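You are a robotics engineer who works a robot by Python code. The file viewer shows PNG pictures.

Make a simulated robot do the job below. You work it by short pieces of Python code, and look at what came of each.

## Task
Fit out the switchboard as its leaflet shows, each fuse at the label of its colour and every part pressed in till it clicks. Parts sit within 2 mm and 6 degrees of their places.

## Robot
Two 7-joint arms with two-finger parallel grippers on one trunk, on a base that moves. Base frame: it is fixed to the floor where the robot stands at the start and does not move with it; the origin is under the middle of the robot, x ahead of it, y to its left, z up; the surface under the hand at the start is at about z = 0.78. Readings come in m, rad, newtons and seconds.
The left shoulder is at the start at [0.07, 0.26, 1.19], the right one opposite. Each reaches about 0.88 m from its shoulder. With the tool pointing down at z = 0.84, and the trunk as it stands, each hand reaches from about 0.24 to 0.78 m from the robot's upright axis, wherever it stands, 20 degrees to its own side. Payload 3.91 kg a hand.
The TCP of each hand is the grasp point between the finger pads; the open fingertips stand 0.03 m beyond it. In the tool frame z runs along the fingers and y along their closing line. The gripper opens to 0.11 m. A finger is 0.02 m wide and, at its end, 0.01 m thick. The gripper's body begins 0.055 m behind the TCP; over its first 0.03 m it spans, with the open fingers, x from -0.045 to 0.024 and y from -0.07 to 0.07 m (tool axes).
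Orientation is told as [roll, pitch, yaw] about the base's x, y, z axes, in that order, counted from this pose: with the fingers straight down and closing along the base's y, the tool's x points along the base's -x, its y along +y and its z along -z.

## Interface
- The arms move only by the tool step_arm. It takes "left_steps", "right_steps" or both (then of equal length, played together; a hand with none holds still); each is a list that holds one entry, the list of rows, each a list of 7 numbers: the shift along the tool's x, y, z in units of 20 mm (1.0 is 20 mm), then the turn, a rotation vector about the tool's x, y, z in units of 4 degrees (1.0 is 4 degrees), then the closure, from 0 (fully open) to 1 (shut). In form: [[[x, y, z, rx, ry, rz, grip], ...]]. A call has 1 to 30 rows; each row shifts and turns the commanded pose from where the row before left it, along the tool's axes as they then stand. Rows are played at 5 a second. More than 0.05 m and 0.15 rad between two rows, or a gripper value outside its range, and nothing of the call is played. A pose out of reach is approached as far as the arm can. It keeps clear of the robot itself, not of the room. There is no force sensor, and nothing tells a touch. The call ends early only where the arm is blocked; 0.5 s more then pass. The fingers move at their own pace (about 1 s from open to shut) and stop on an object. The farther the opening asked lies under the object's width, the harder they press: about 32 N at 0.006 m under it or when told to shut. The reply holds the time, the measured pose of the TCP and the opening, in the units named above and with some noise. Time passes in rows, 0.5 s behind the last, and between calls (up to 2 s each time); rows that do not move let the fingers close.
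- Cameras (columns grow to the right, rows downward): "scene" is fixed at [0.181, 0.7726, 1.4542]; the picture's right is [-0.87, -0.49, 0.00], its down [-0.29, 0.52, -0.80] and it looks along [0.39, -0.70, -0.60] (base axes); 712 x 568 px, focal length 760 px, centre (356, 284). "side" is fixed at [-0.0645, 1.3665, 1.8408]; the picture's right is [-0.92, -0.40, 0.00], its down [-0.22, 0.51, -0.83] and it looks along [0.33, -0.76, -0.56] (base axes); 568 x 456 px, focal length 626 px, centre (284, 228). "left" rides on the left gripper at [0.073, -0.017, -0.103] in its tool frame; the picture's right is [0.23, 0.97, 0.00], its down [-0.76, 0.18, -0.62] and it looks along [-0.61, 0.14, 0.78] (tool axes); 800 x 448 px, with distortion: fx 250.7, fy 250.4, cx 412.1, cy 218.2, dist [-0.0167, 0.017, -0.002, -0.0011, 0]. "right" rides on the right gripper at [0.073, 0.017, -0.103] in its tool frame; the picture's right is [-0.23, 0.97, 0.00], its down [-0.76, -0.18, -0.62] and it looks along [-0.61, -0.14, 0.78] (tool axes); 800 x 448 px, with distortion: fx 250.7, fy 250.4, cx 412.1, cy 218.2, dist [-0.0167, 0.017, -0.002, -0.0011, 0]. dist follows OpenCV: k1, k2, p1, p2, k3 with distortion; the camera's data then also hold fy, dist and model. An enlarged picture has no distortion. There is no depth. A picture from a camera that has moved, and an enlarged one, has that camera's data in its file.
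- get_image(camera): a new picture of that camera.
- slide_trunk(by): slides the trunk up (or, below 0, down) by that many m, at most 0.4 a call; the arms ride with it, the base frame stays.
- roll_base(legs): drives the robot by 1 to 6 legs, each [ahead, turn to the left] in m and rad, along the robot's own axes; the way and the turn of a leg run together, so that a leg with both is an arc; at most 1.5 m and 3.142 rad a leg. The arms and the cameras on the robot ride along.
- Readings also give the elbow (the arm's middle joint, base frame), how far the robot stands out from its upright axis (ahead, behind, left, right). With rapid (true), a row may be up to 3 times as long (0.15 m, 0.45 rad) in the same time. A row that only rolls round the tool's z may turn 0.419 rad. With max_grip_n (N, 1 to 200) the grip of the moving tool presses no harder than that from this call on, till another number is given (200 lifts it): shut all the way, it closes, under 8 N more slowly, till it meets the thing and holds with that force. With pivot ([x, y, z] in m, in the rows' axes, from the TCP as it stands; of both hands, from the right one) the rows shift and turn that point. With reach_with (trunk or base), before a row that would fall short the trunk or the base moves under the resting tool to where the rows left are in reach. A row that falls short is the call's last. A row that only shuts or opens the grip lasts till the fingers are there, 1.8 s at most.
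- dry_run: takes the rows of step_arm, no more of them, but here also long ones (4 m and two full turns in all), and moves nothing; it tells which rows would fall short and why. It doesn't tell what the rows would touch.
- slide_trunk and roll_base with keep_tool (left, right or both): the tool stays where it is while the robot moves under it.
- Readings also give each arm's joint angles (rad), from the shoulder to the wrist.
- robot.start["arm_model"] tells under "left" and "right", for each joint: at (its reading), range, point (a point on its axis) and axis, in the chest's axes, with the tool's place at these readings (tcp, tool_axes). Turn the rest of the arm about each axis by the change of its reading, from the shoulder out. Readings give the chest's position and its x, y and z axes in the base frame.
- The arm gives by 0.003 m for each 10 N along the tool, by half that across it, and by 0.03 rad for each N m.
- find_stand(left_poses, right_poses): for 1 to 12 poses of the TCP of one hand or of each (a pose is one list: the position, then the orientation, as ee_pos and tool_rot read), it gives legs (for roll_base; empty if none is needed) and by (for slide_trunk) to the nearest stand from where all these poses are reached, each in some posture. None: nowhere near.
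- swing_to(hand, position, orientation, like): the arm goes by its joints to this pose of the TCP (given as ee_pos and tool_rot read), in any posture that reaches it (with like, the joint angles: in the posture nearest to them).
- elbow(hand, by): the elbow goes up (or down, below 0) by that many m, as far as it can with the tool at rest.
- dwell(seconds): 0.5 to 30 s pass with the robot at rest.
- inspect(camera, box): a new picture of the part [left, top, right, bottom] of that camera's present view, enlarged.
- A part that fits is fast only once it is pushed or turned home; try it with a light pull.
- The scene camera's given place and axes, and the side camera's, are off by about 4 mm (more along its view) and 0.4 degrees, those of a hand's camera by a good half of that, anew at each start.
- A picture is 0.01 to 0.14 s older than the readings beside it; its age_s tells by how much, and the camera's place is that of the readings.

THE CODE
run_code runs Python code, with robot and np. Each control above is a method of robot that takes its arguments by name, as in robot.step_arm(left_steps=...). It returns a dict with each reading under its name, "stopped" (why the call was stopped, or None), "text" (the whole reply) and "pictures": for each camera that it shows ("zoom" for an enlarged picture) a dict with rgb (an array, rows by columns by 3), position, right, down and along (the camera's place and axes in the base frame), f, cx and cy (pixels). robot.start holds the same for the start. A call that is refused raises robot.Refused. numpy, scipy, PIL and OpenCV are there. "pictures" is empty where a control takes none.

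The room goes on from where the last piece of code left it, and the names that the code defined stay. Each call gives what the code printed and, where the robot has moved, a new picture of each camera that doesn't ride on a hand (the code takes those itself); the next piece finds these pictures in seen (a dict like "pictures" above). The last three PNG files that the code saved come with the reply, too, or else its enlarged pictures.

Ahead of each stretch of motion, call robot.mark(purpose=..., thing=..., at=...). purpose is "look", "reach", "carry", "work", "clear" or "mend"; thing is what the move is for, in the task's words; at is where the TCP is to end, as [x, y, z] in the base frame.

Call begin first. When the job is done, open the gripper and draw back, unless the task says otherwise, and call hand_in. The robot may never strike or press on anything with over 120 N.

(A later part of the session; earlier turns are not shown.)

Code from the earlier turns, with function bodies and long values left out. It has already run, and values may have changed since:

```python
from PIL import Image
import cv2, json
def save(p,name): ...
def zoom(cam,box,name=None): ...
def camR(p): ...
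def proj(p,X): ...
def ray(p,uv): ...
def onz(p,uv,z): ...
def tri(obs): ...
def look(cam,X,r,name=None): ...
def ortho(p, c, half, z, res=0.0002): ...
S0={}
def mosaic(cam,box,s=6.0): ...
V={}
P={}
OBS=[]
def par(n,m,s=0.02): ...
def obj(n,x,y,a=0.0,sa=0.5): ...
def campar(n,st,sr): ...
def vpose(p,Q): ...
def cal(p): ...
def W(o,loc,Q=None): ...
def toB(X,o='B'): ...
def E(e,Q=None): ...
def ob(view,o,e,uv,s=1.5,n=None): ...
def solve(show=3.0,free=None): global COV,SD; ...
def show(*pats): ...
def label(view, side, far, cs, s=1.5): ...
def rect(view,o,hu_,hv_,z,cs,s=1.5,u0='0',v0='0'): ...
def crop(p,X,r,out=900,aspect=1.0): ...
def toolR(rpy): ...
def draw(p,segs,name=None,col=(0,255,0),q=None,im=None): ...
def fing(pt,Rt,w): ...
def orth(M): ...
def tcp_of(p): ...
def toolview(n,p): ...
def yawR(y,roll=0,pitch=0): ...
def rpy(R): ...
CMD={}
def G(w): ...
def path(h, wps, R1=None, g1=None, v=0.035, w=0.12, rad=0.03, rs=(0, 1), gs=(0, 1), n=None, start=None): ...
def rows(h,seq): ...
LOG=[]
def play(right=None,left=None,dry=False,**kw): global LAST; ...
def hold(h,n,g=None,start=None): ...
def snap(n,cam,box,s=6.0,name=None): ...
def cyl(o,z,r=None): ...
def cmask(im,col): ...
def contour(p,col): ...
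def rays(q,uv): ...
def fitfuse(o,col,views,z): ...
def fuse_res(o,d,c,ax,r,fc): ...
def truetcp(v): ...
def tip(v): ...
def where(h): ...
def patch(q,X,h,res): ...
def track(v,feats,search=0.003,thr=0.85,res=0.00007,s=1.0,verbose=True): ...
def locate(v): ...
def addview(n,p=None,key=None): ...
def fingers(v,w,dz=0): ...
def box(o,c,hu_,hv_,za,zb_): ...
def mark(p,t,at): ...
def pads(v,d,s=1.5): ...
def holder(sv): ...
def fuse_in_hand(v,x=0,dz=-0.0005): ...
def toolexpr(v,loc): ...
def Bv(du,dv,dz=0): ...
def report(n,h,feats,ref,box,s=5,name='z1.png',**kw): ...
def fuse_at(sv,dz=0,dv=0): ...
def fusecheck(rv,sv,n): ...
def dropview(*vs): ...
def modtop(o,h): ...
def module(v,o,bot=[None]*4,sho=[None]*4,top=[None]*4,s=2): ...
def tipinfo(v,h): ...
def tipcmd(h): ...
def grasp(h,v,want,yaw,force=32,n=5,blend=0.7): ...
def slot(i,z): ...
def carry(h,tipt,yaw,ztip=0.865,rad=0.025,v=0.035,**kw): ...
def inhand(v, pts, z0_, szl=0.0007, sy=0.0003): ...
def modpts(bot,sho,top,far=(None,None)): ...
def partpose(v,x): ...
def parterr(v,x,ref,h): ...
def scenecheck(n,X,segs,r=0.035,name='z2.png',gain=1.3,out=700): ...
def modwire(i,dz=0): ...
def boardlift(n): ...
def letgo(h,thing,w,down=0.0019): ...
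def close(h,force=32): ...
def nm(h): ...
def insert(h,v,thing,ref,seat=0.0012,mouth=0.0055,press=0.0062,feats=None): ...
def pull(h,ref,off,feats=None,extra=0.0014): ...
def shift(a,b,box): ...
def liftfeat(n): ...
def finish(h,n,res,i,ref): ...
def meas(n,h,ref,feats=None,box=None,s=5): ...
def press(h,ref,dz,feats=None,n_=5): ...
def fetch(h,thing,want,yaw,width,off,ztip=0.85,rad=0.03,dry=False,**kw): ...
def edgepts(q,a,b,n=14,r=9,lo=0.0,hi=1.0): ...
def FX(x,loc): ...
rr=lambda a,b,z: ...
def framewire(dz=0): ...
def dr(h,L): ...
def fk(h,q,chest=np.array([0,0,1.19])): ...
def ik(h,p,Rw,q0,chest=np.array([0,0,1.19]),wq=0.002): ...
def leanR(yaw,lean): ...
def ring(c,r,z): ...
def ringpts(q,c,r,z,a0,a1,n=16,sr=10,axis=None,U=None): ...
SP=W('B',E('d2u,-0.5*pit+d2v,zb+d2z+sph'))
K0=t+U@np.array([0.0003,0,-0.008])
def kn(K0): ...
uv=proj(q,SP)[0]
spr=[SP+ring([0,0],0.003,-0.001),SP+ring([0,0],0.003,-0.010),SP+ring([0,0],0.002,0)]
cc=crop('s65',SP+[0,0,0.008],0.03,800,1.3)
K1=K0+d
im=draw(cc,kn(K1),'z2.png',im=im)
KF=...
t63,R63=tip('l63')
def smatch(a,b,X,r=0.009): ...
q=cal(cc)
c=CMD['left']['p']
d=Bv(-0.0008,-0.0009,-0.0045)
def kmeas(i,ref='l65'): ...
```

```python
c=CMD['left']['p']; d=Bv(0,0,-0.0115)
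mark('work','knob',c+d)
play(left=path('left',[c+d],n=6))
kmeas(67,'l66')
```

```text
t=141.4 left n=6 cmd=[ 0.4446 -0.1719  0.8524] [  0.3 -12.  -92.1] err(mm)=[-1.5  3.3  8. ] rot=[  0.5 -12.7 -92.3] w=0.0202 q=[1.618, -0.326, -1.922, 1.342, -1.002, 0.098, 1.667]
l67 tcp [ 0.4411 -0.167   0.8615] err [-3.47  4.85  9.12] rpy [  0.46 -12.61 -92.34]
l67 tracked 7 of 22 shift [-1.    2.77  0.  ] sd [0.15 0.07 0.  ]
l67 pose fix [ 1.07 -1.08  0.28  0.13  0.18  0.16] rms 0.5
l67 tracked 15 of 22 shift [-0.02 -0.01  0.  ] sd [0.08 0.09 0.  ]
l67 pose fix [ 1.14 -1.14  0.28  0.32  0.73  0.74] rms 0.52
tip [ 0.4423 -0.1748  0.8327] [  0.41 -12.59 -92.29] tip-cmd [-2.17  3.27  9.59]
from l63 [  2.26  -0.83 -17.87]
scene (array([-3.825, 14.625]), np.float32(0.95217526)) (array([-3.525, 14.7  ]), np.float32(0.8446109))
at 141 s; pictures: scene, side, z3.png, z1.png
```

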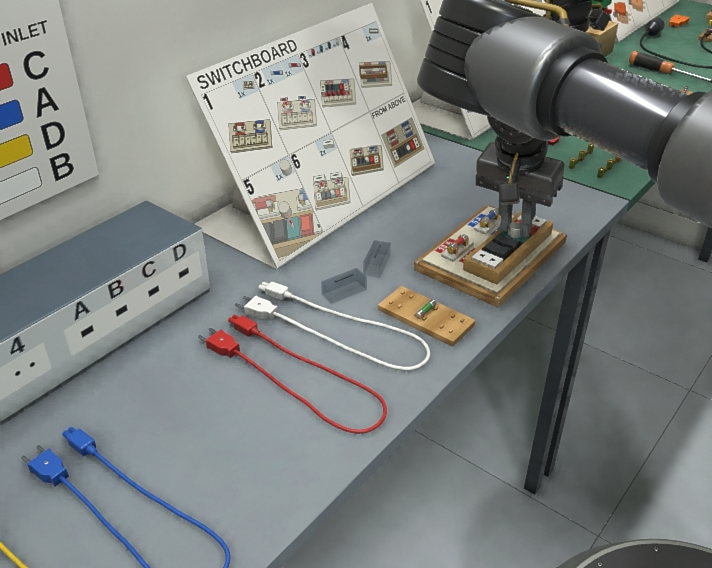

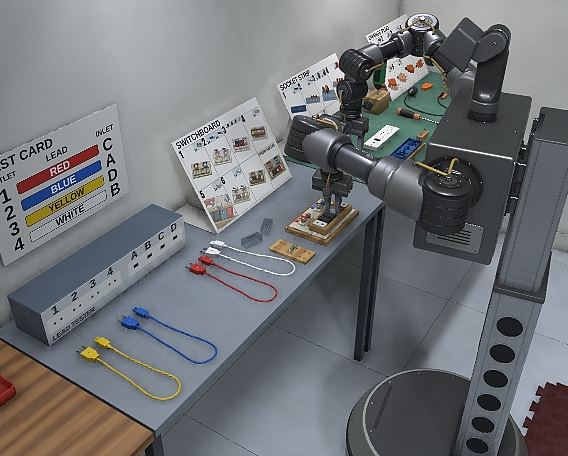

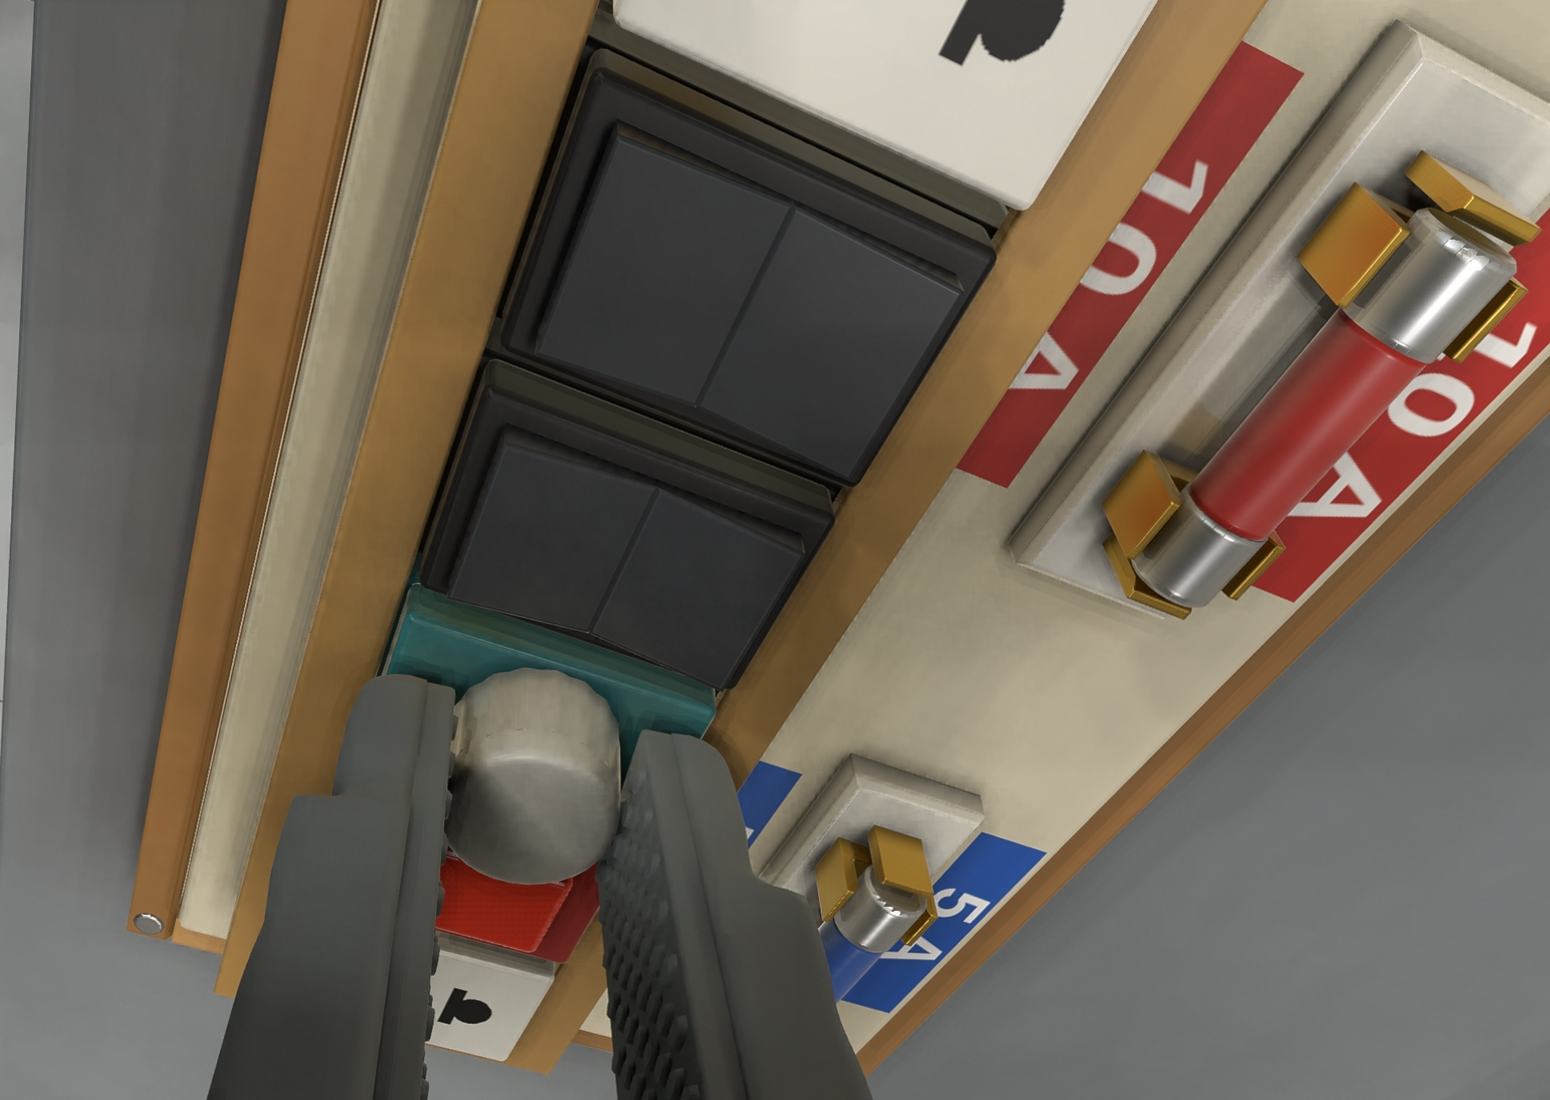

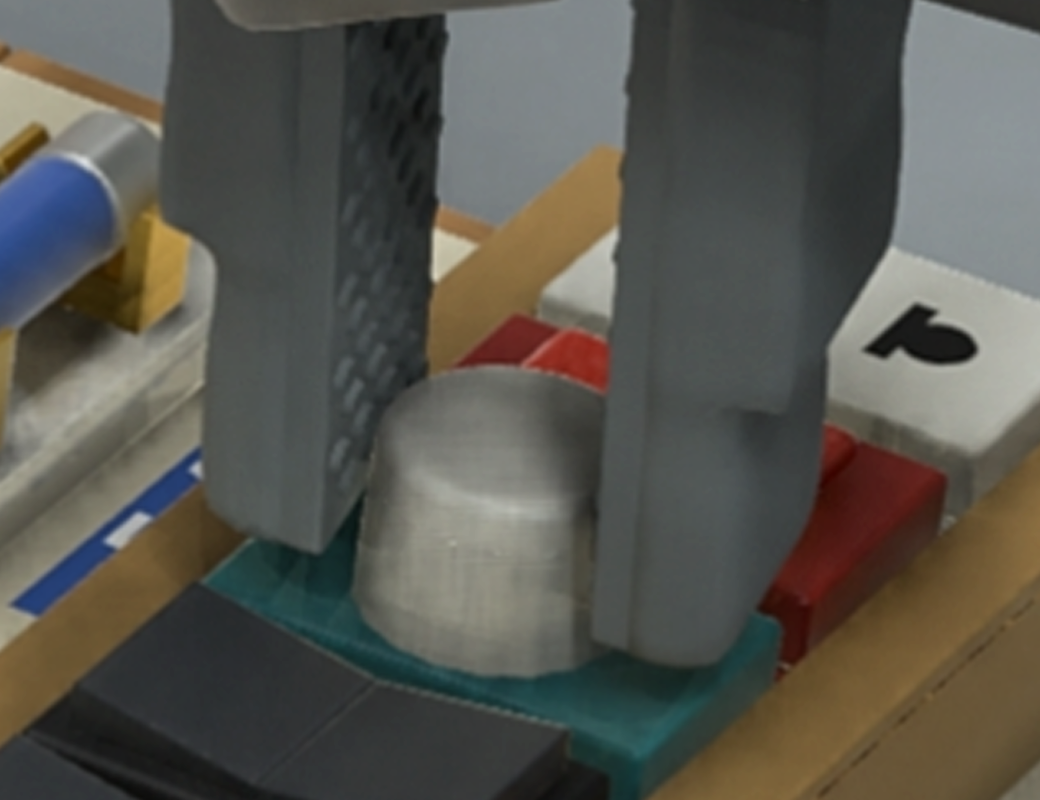

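```python
c=CMD['left']['p']; d=Bv(0,0,0.0047+0.0020)
mark('work','knob',c+d)
play(left=path('left',[c+d],n=3))
kmeas(68,'l67')
snap('s68b','scene',[410,195,570,310],6); boardlift('s68b')
```

```text
t=142.2 left n=3 cmd=[ 0.4446 -0.1719  0.8591] [  0.3 -12.  -92.1] err(mm)=[-1.5  3.2  1.4] rot=[  0.3 -12.5 -92.4] w=0.0202 q=[1.62, -0.326, -1.918, 1.344, -1.007, 0.101, 1.669]
l68 tcp [ 0.4425 -0.168   0.8619] err [-2.07  3.9   2.81] rpy [  0.33 -12.44 -92.33]
l68 tracked 15 of 22 shift [ 1.5  -1.11  0.  ] sd [0.15 0.24 0.  ]
l68 pose fix [-0.12 -0.39 -0.16  1.4   0.88  0.12] rms 0.55
l68 tracked 15 of 22 shift [ 0.02 -0.02  0.  ] sd [0.07 0.09 0.  ]
l68 pose fix [-0.12 -0.39 -0.17  1.38  0.84  0.15] rms 0.55
tip [ 0.4424 -0.1749  0.8327] [  0.27 -12.36 -92.31] tip-cmd [-2.11  3.19  2.81]
from l63 [  2.33  -0.9  -17.95]
scene (array([-3.675, 14.55 ]), np.float32(0.961809)) (array([-3.45, 14.7 ]), np.float32(0.8376145))
panel rise (mm): [('hu+lo,hv+0.018,zb', 0.3), ('tu,tv,zb+0.004', -0.3), ('hu+pu,hv+pv,zb+0.002', 0.3), ('hu-pu,-hv+pv,zb+0.002', 0.2), ('hu,hv+ev,zb+0.01', 0.3)]
at 142 s; pictures: scene, side, z3.png, z1.png
```

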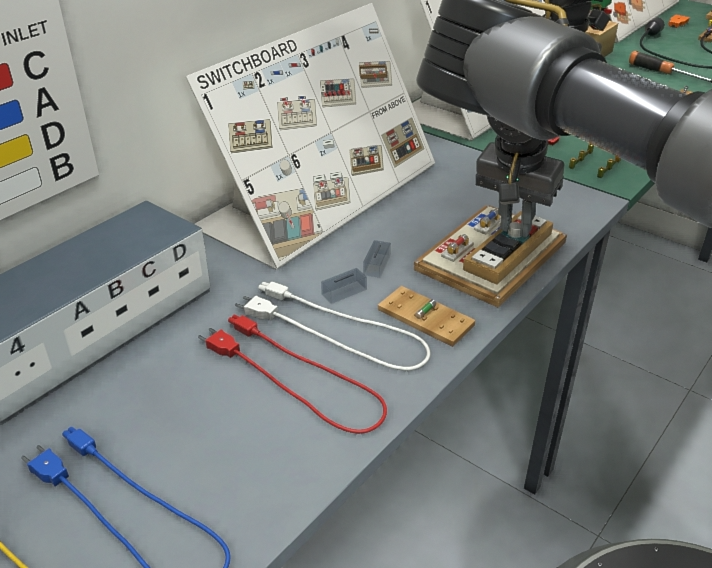

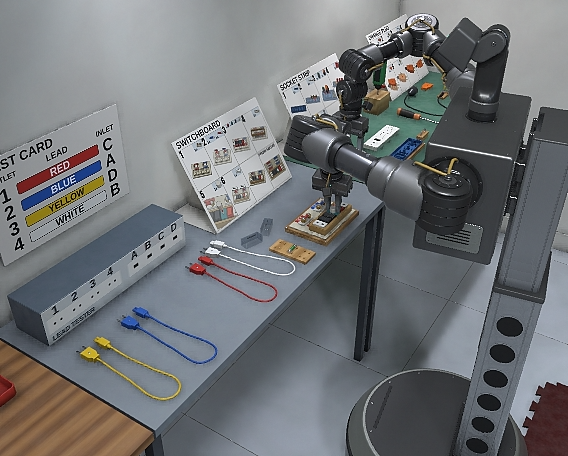

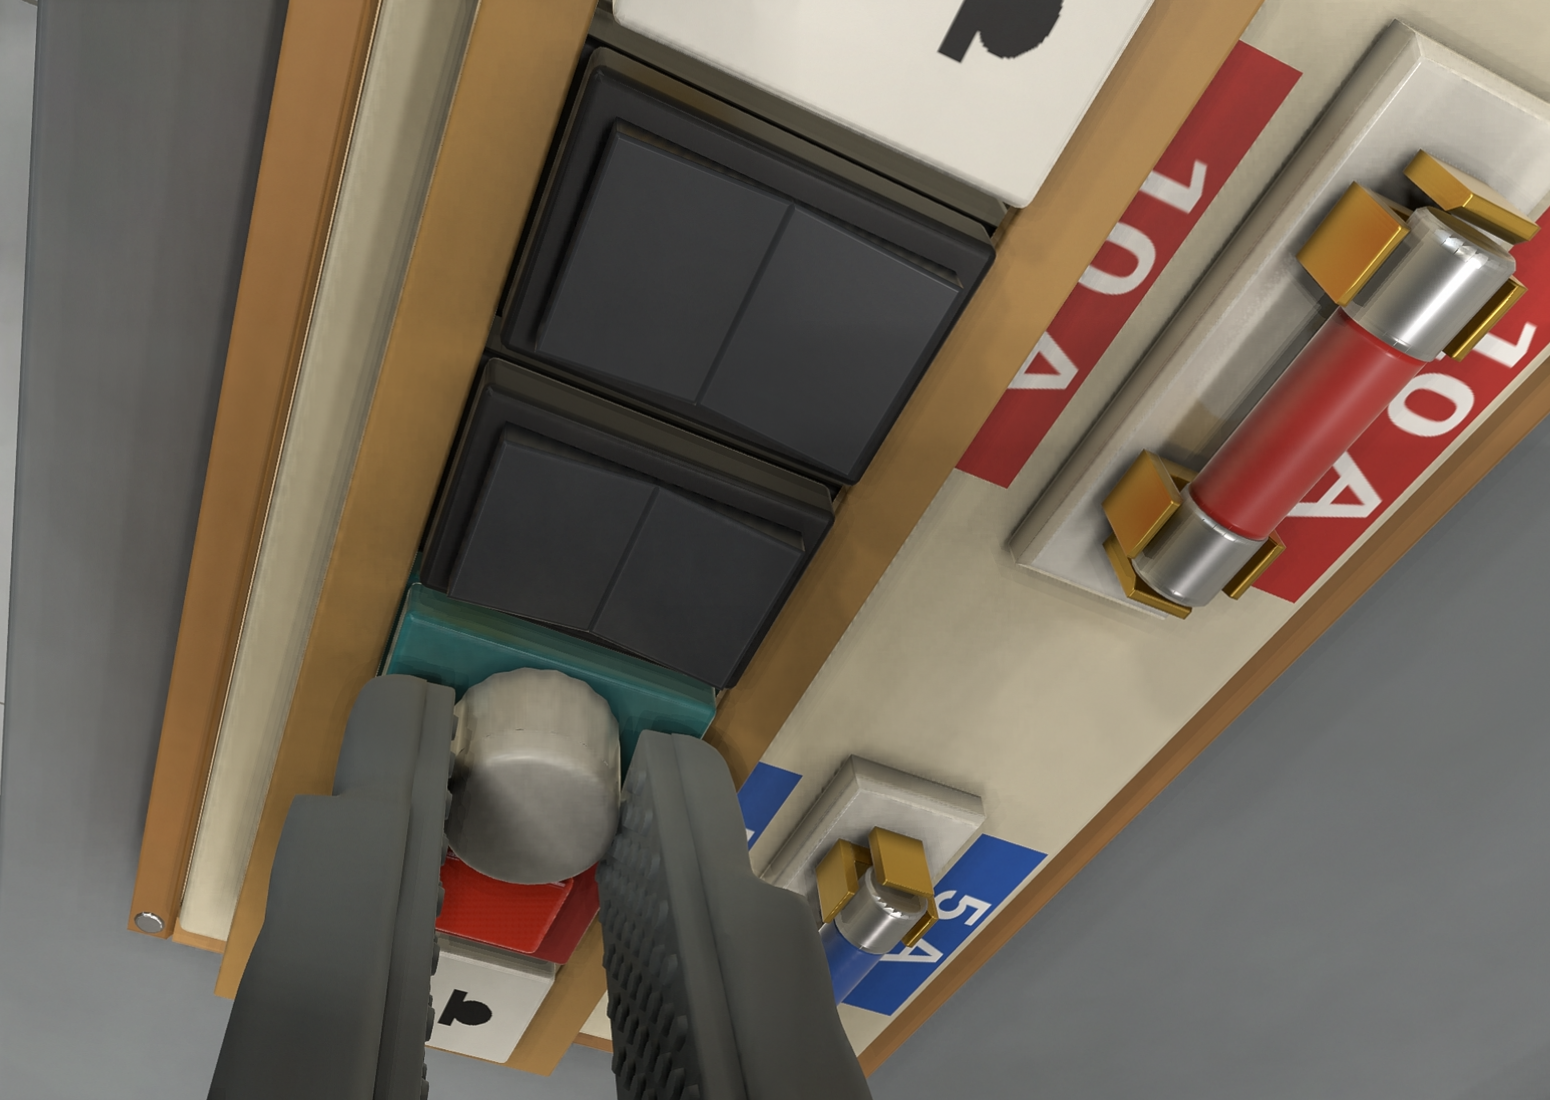

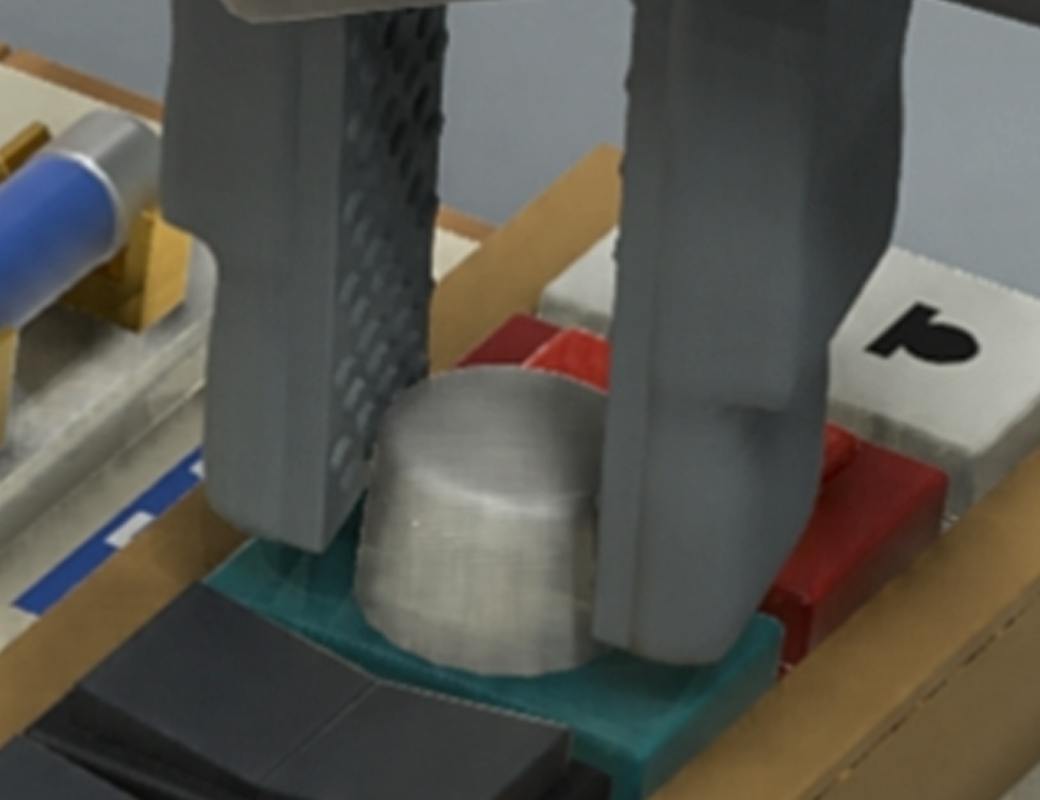

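```python
c=CMD['left']['p']; d=Bv(0,0,0.0016)
mark('work','knob',c+d)
play(left=path('left',[c+d],n=2))
kmeas(69,'l68')
snap('s69b','scene',[410,195,570,310],6); boardlift('s69b')
```

```text
t=143.0 left n=2 cmd=[ 0.4446 -0.1719  0.8607] [  0.3 -12.  -92.1] err(mm)=[-1.3  0.8  2.6] rot=[  0.3 -12.5 -92.4] w=0.0202 q=[1.621, -0.326, -1.916, 1.344, -1.009, 0.103, 1.669]
l69 tcp [ 0.4421 -0.1668  0.8636] err [-2.49  5.04  2.83] rpy [  0.19 -12.48 -92.3 ]
l69 tracked 13 of 22 shift [0.11 0.3  0.  ] sd [0.25 0.37 0.  ]
l69 pose fix [ 0.35 -1.45 -1.47  1.36  0.19  0.31] rms 0.65
l69 tracked 15 of 22 shift [ 0.02 -0.1   0.  ] sd [0.09 0.18 0.  ]
l69 pose fix [ 0.36 -1.51 -1.59  2.29 -0.28  0.09] rms 0.6
tip [ 0.4424 -0.1749  0.8329] [  0.2  -12.35 -92.3 ] tip-cmd [-2.09  3.22  1.41]
from l63 [  2.35  -0.87 -17.75]
scene (array([-3.9  , 13.275]), np.float32(0.96603453)) (array([-3.6  , 13.275]), np.float32(0.85879517))
panel rise (mm): [('hu+lo,hv+0.018,zb', 1.4), ('tu,tv,zb+0.004', 0.8), ('hu+pu,hv+pv,zb+0.002', 1.4), ('hu-pu,-hv+pv,zb+0.002', 1.7), ('hu,hv+ev,zb+0.01', 1.4)]
at 143 s; pictures: scene, side, z3.png, z1.png
```

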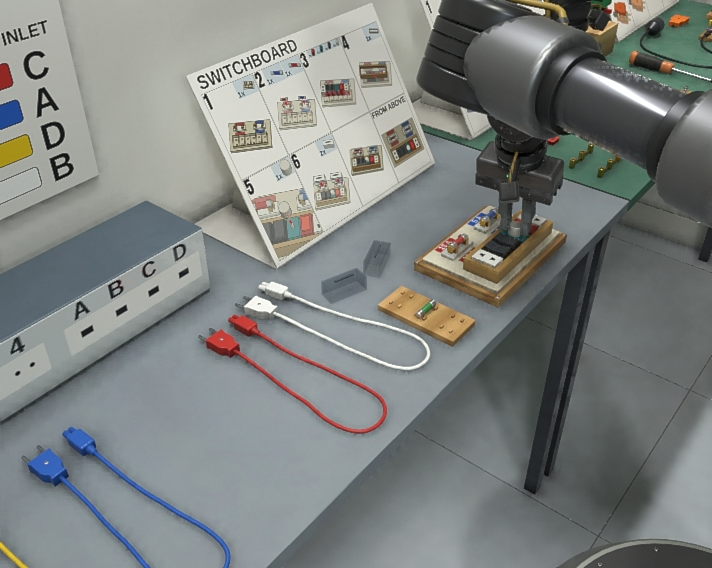

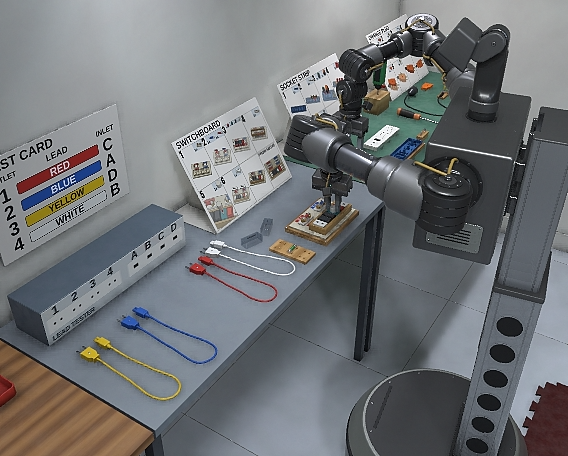

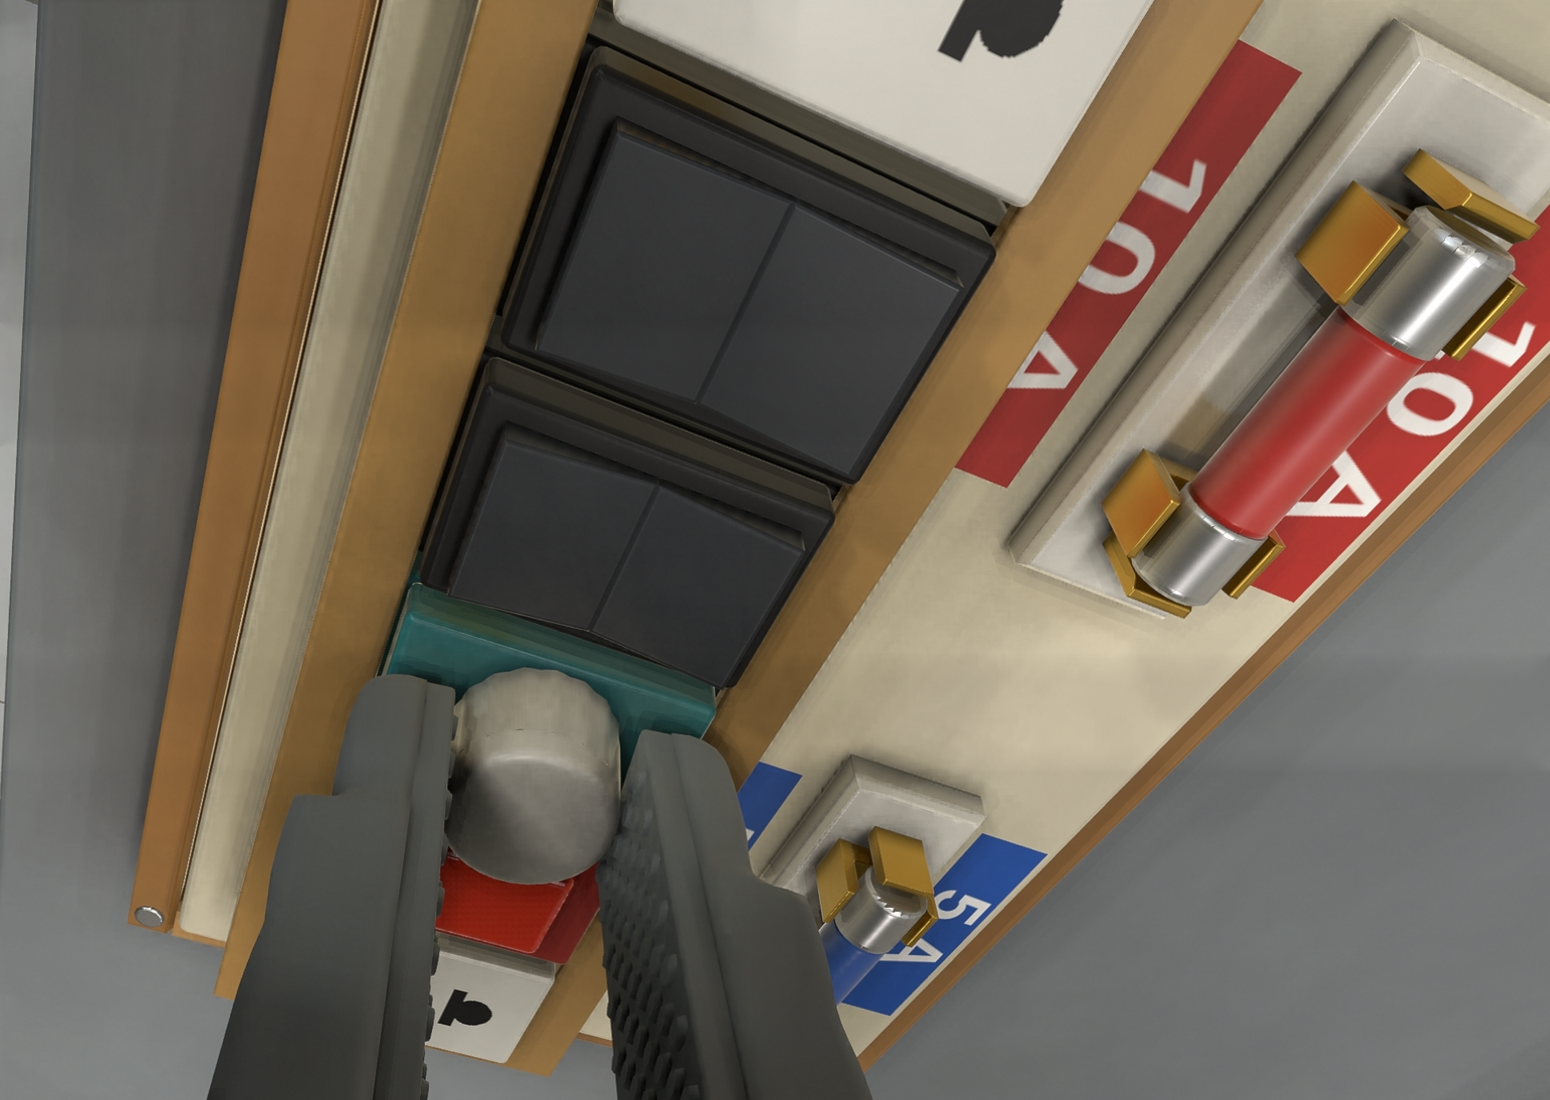

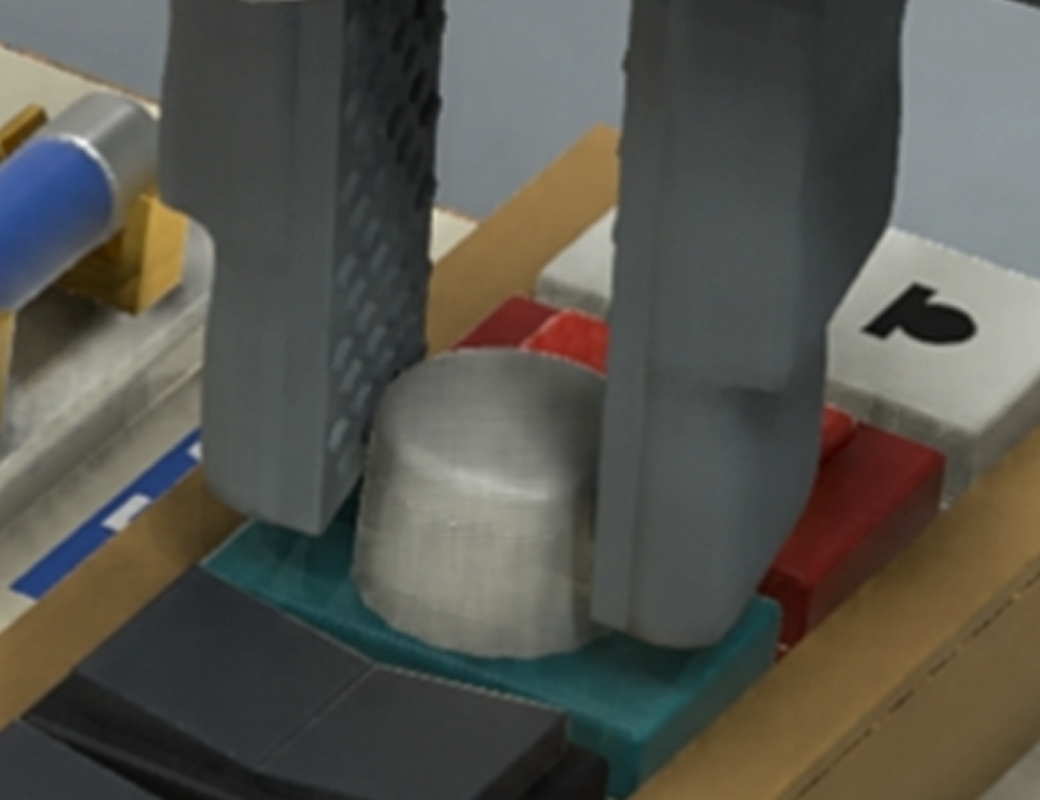

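```python
am=robot.start['arm_model']['left']
print([j['range'] for j in am['joints']] if 'joints' in am else am)
C2=W('C2',[0,0,P['z0']]); C1=W('C1',[0,0,P['z0']]); HR=W('B',E('hu,hv,zb')); HB=W('B',E('hu,-hv,zb')); print(C1,C2,HR,HB)
for lean in (0,6):
    c=CMD['left']['p']; R1=leanR(np.degrees(P['C2_a'])-90,lean); p1=np.array([C2[0],C2[1],P['z0']+0.009])-R1[:,2]*P['fz']
    s1=path('left',[c+[0,0,0.045],[p1[0],p1[1],c[2]+0.04],p1],R1,G(0.05),rs=(0.2,0.85))
    R2=leanR(np.degrees(P['B_a'])-90,lean); p2=HR+[0,0,0.004]-R2[:,2]*P['fz']
    s2=path('left',[p1+[0,0,0.065],p2+[0,0,0.05],p2],R2,start=s1[-1],rs=(0.12,0.88))
    print(lean,len(s1),len(s2),rpy(R1),rpy(R2)); print(dr('left',s1)); 
    if len(s1+s2)<=30: print(dr('left',s1+s2))
    else: print(dr('left',s1[::2]+[s1[-1]]+s2))
```

```text
{'at': [2.15932, 0.15097, -2.01568, 1.23709, -1.45997, 0.65729, 2.56075], 'range': [[-1.15192, 2.96706], [-0.40143, 2.56563], [-2.56563, 2.56563], [0.03491, 2.51327], [-1.46608, 1.46608], [-2.00713, 2.00713], [-3.00197, 3.00197]], 'point': [[0.0698, 0.1879, 0.0001], [0.0698, 0.2602, 0.0001], [0.1631, 0.2773, 0.0624], [0.3918, 0.2895, 0.199], [0.552, 0.1188, 0.1978], [0.5916, 0.1447, 0.1364], [0.5916, 0.1447, 0.0814]], 'axis': [[0.0, -1.0, 0.0001], [-0.5552, 0.0001, 0.8317], [-0.8222, -0.1505, -0.5489], [0.4473, 0.4255, -0.7867], [-0.6616, -0.4345, -0.6112], [-0.5487, 0.836, -0.0005], [-0.0005, 0.0003, 1.0]], 'slides': [False, False, False, False, False, False, False], 'tcp': [0.5917, 0.1447, -0.0536], 'tool_axes': [[-1.0, 0.0, -0.0005], [0.0, 1.0, -0.0003], [0.0005, -0.0003, -1.0]]}
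[ 0.6135 -0.0595  0.7809] [0.6232 0.0225 0.7809] [ 0.5123 -0.1258  0.8003] [ 0.4976 -0.2165  0.8003]
0 13 10 [   0.        0.     -117.0225] [  0.       0.     -99.2026]
every row is in reach
every row is in reach
6 13 10 [   0.       -6.     -117.0225] [  0.      -6.     -99.2026]
every row is in reach
every row is in reach
at 143 s; pictures: scene, side
```

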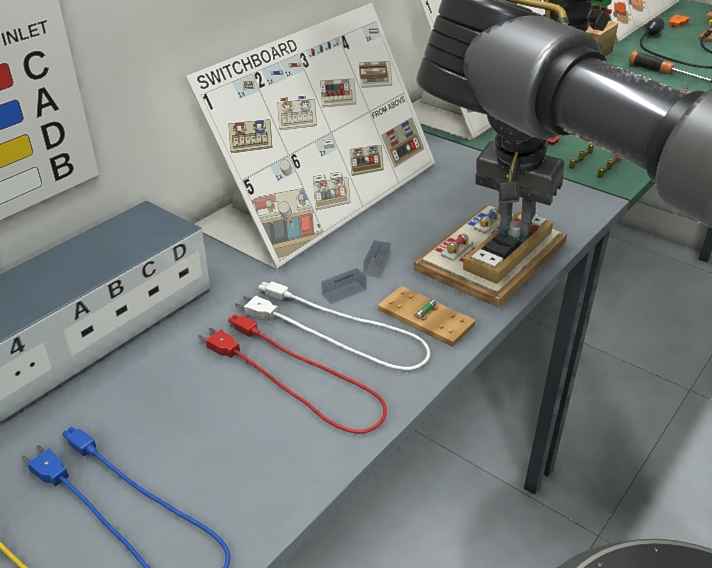

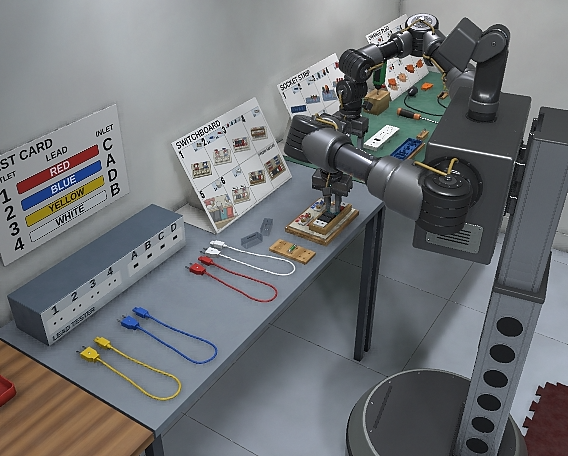

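```python
q=cal(S0['scene']|{'cam':'scene'})
print('leaflet foot',onz(q,(277,266),P['z0']),onz(q,(436,168),P['z0']),'white plugs',onz(q,(287,295),P['z0']+.005),onz(q,(276,316),P['z0']+.005))
print({k:v for k,v in LAST.items() if 'chest' in k})
q0=np.array(LAST['left_joint angles']); ch=np.array([v for k,v in LAST.items() if 'chest' in k][0]) if False else np.array([0,0,1.19])
for lean in (0,5):
    R1=leanR(np.degrees(P['C2_a'])-90,lean); p1=np.array([C2[0],C2[1],P['z0']+0.009])-R1[:,2]*P['fz']
    R2=leanR(np.degrees(P['B_a'])-90,lean); p2=HR+[0,0,0.000]-R2[:,2]*P['fz']
    a,e=ik('left',p1,R1,q0); b,e2=ik('left',p2,R2,a); print(lean,a.round(2),round(e,4),b.round(2),round(e2,4))
print([ (l[1]['p'].round(3), l[2]['left_joint angles'], (1000*(np.array(l[2]['left_ee_pos'])-l[1]['p'])).round(1)) for l in LOG if l[0]=='left'][:30])
```

```text
leaflet foot [0.7438 0.0169 0.7809] [ 0.663  -0.3792  0.7809] white plugs [0.6872 0.0743 0.7859] [0.6744 0.1208 0.7859]
{'chest position': [0.0004, -0.0001, 1.1902], 'chest axes': [[1.0, 0.0, -0.0005], [0.0, 1.0, 0.0003], [0.0005, -0.0003, 1.0]]}
0 [ 1.64 -0.24 -2.48  0.9  -0.8   0.58  0.88] 0.0001 [ 1.41 -0.39 -1.7   0.81 -1.4  -0.06  1.04] 0.0052
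5 [ 1.64 -0.19 -2.45  0.91 -0.75  0.62  0.86] 0.0001 [ 1.64 -0.39 -2.2   1.07 -0.92  0.37  1.42] 0.0
[(array([0.597, 0.263, 0.85 ]), [1.689, 0.422, -2.15, 1.37, -1.072, 0.209, 1.068], array([-1.3,  0.5, -1.1])), (array([0.598, 0.263, 0.83 ]), [1.651, 0.412, -2.154, 1.34, -1.049, 0.194, 1.058], array([ 0.2, -1.1, -0.6])), (array([ 0.447, -0.149,  0.863]), [1.482, -0.41, -1.693, 1.093, -1.452, -0.035, 1.346], array([-0.8,  0.8, -0.4])), (array([ 0.448, -0.15 ,  0.854]), [1.456, -0.41, -1.674, 1.073, -1.463, -0.068, 1.326], array([-0.9,  0.5,  2.2])), (array([ 0.448, -0.15 ,  0.842]), [1.443, -0.414, -1.684, 1.063, -1.454, -0.075, 1.321], array([-2.2,  1.1,  6.2])), (array([ 0.448, -0.15 ,  0.852]), [1.487, -0.412, -1.726, 1.096, -1.422, -0.012, 1.354], array([-2.6,  1. ,  3.5])), (array([ 0.448, -0.15 ,  0.847]), [1.478, -0.412, -1.733, 1.093, -1.414, -0.021, 1.351], array([-1.7,  0.8,  4.2])), (array([ 0.448, -0.15 ,  0.845]), [1.478, -0.41, -1.733, 1.094, -1.414, -0.019, 1.353], array([-0.1,  1.9,  4.8])), (array([0.569, 0.409, 0.842]), [1.634, 0.75, -2.026, 1.375, -1.171, 0.129, 2.278], array([-1.2,  1.5,  1.2])), (array([0.569, 0.409, 0.828]), [1.602, 0.74, -2.026, 1.349, -1.148, 0.122, 2.267], array([-0.2,  1.4,  0.8])), (array([ 0.452, -0.123,  0.862]), [1.698, -0.356, -1.99, 1.339, -1.131, 0.216, 1.562], array([-1.8,  3.4,  5.1])), (array([ 0.452, -0.126,  0.849]), [1.674, -0.37, -2.007, 1.312, -1.122, 0.208, 1.546], array([-2.4,  2.4,  6.5])), (array([ 0.452, -0.126,  0.837]), [1.66, -0.377, -2.018, 1.295, -1.121, 0.204, 1.536], array([-1.3,  1.8, 12.7])), (array([ 0.452, -0.126,  0.845]), [1.662, -0.374, -2.014, 1.3, -1.122, 0.206, 1.538], array([-1.1,  1.7,  4.4])), (array([ 0.452, -0.126,  0.847]), [1.663, -0.37, -2.011, 1.309, -1.121, 0.199, 1.541], array([-2.5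,  2.5,  3.7])), (array([ 0.452, -0.126,  0.846]), [1.662, -0.374, -2.012, 1.299, -1.122, 0.206, 1.534], array([-2.1,  2.2,  5.3])), (array([0.55 , 0.107, 0.9  ]), [1.794, 0.194, -2.063, 1.576, -1.11, 0.22, 1.22], array([-3. ,  3.6,  2.3])), (array([0.685, 0.434, 0.834]), [1.548, 0.588, -2.023, 0.867, -0.983, 0.222, 1.906], array([-1.3,  1.6,  0.6])), (array([0.684, 0.435, 0.817]), [1.511, 0.567, -2.025, 0.826, -0.963, 0.223, 1.895], array([-1.1,  2.1,  0.2])), (array([ 0.444, -0.17 ,  0.875]), [1.648, -0.314, -1.885, 1.375, -1.031, 0.105, 1.686], array([-2.8,  2.4,  4. ])), (array([ 0.445, -0.171,  0.868]), [1.637, -0.316, -1.895, 1.358, -1.025, 0.105, 1.672], array([-1.7,  2.3,  5.2])), (array([ 0.445, -0.172,  0.864]), [1.634, -0.323, -1.911, 1.356, -1.009, 0.105, 1.677], array([-2.2,  2.5,  4.1])), (array([ 0.445, -0.172,  0.852]), [1.618, -0.326, -1.922, 1.342, -1.002, 0.098, 1.667], array([-1.5,  3.3,  8. ])), (array([ 0.445, -0.172,  0.859]), [1.62, -0.326, -1.918, 1.344, -1.007, 0.101, 1.669], array([-1.5,  3.2,  1.4])), (array([ 0.445, -0.172,  0.861]), [1.621, -0.326, -1.916, 1.344, -1.009, 0.103, 1.669], array([-1.3,  0.8,  2.6]))]
at 143 s; pictures: none, as the robot has not moved
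```

```python
letgo('left','knob',0.032,down=0.0032)
c=CMD['left']['p']; LEAN=8
R1=leanR(np.degrees(P['C2_a'])-90+0.2,LEAN); offL=np.array([-0.0018,0.0025,0.0020])
p1=np.array([C2[0],C2[1],P['z0']+0.024])-offL-R1[:,2]*P['fz']
s1=path('left',[c+[0,0,0.04],[p1[0],p1[1],c[2]+0.02],p1],R1,G(0.046),rs=(0.2,0.85),gs=(0.2,0.7),rad=0.025)
t_=dr('left',s1); print(t_); assert 'every row' in t_
mark('reach','clear cover',p1); play(left=s1)
snap('l70','left',[290,20,560,235],5,'z1.png')
snap('s70','scene',[290,225,420,325],6,'z2.png')
snap('s70b','scene',[410,195,570,310],6,'z3.png'); boardlift('s70b')
```

```text
t=143.9 left n=3 cmd=[ 0.4446 -0.1719  0.8575] [  0.3 -12.  -92.1] err(mm)=[-1.4  2.   4.2] rot=[  0.4 -12.6 -92.2] w=0.0319 q=[1.62, -0.328, -1.92, 1.337, -1.007, 0.103, 1.665]
every row is in reach
t=146.7 left n=12 cmd=[0.6268 0.0237 0.8325] [   0.    -8.  -116.8] err(mm)=[0.5 3.4 2.9] rot=[   0.2   -8.3 -116.8] w=0.046 q=[1.625, -0.134, -2.3, 0.885, -0.874, 0.592, 0.737]
l70 tcp [0.6256 0.0296 0.8377] err [-1.19  5.9   5.19] rpy [   0.38   -8.3  -116.92]
panel rise (mm): [('hu+lo,hv+0.018,zb', 0.3), ('tu,tv,zb+0.004', -0.2), ('hu+pu,hv+pv,zb+0.002', 0.4), ('hu-pu,-hv+pv,zb+0.002', 0.4), ('hu,hv+ev,zb+0.01', 0.3)]
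at 147 s; pictures: scene, side, z1.png, z2.png, z3.png
```

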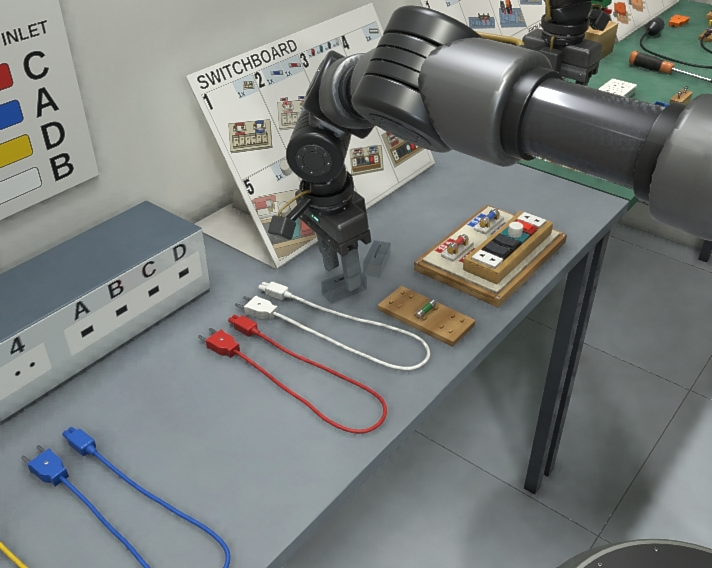

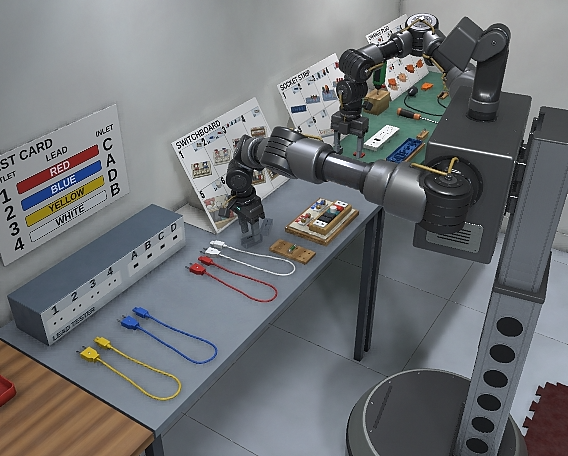

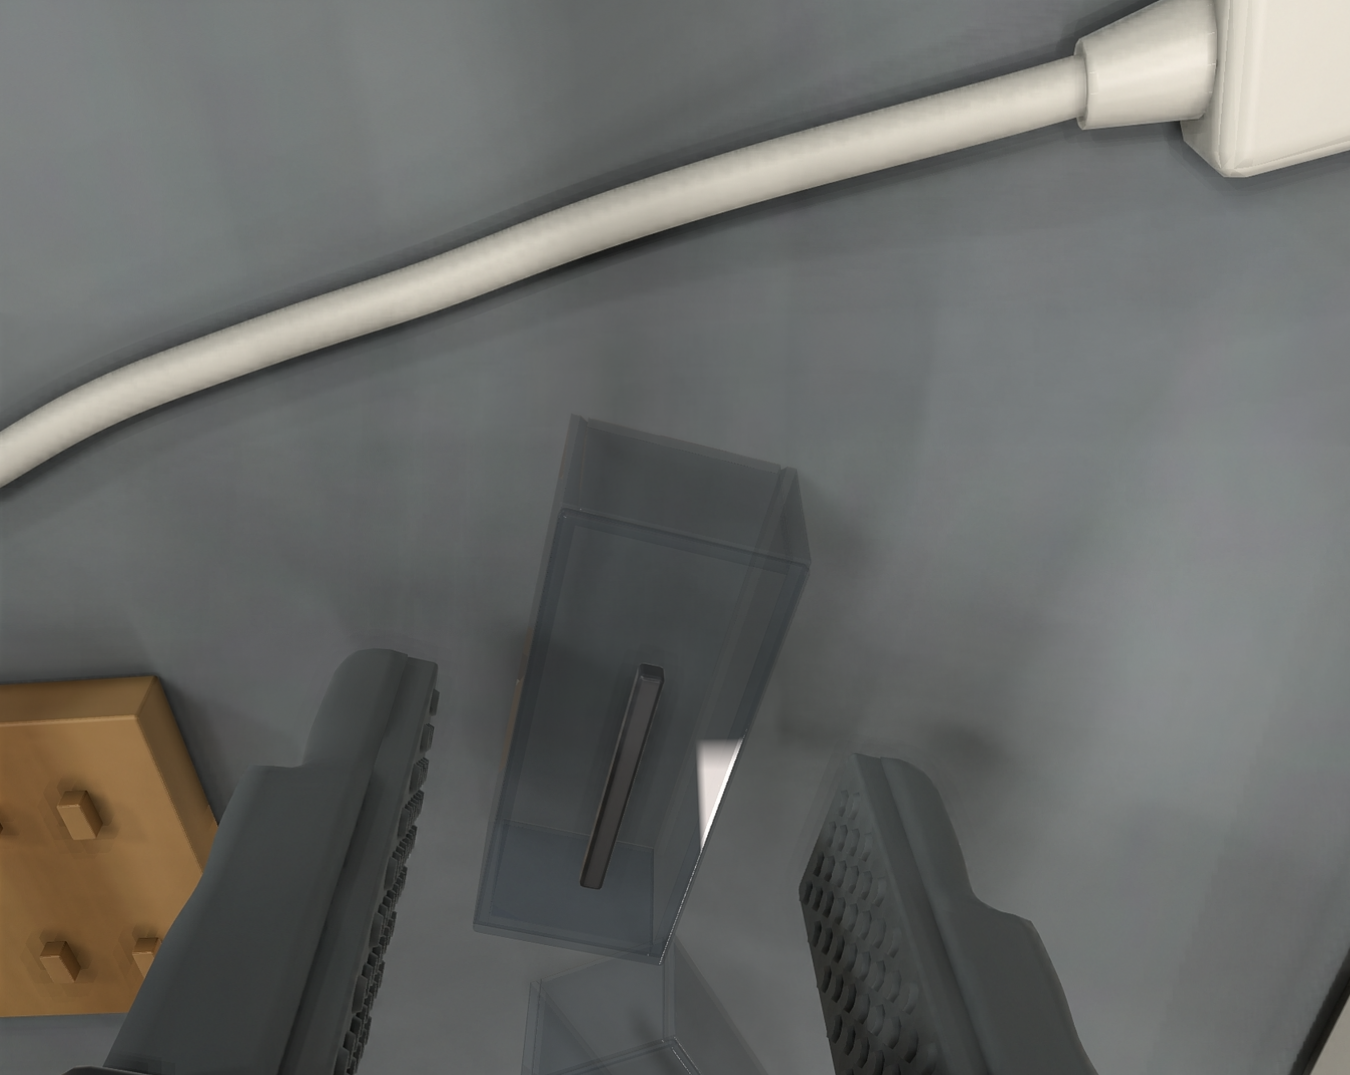

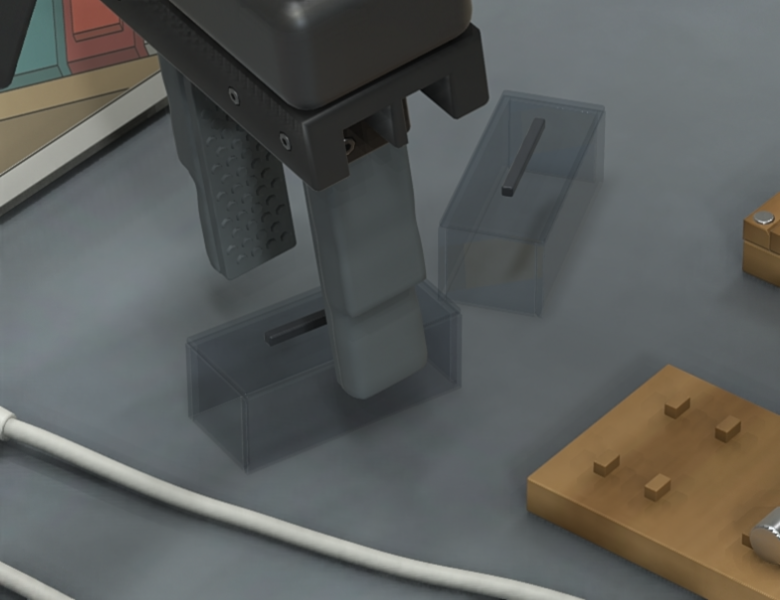

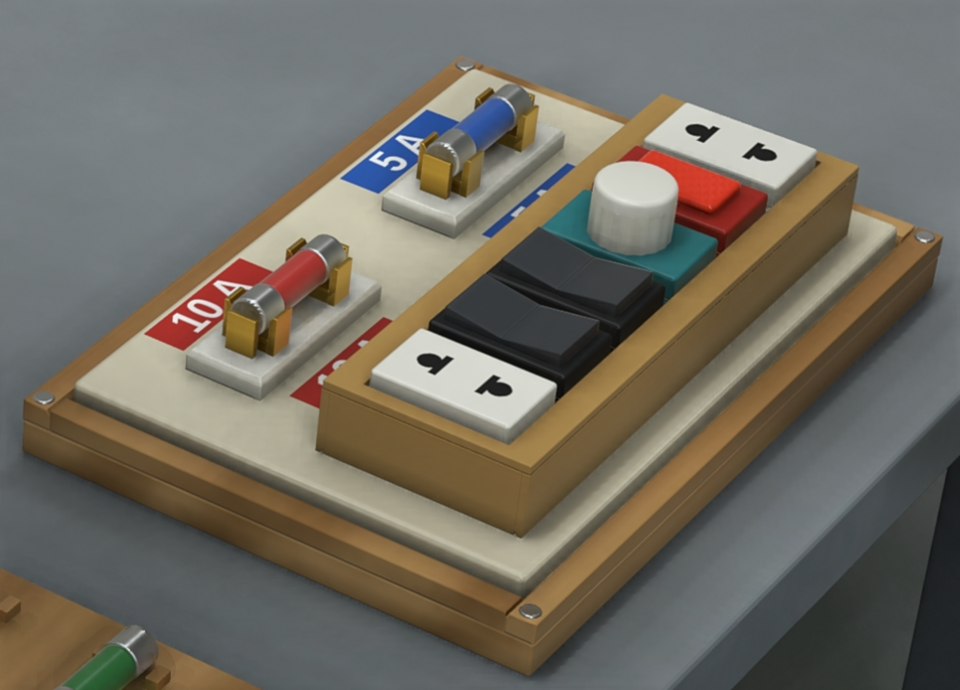

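```python
def enh(im,lo=40,hi=140): return np.clip((im.astype(np.float32)-lo)*255/(hi-lo),0,255).astype(np.uint8)
def tiles(v,uvs,name,r=30,k=6,lo=40,hi=140,cols=4):
    im=enh(V[v]['rgb'],lo,hi); T=[]
    for (x,y) in uvs:
        M=np.array([[k,0,-k*(x-r)],[0,k,-k*(y-r)]],float); t=cv2.warpAffine(im,M,(2*r*k,2*r*k),flags=cv2.INTER_CUBIC)
        c=r*k
        for a,b in[((c-14,c),(c-5,c)),((c+5,c),(c+14,c)),((c,c-14),(c,c-5)),((c,c+5),(c,c+14))]: cv2.line(t,a,b,(0,255,0),1)
        cv2.putText(t,f'{x:.0f},{y:.0f}',(4,16),0,0.5,(255,255,0),1); T.append(t)
    while len(T)%cols: T.append(T[0]*0)
    Image.fromarray(np.vstack([np.hstack(T[i:i+cols]) for i in range(0,len(T),cols)])).save(name)
tiles('l70',[(572,414),(795,469),(562,508),(810,566),(474,930),(662,965),(650,665),(591,888)],'z1.png',r=30,k=6,lo=40,hi=130)
cb=box('C2',(0,0),P['Cu'],P['Cv'],P['z0'],P['z0']+P['Ch'])
draw('s70',cb+box('C1',(0,0),P['Cu'],P['Cv'],P['z0'],P['z0']+P['Ch']),'z2.png',im=enh(V['s70']['rgb']))
draw('l70',cb+fingers('l70',0.046),'z3.png',im=enh(V['l70']['rgb']))
```

```text
at 147 s; pictures: z1.png, z2.png, z3.png
```

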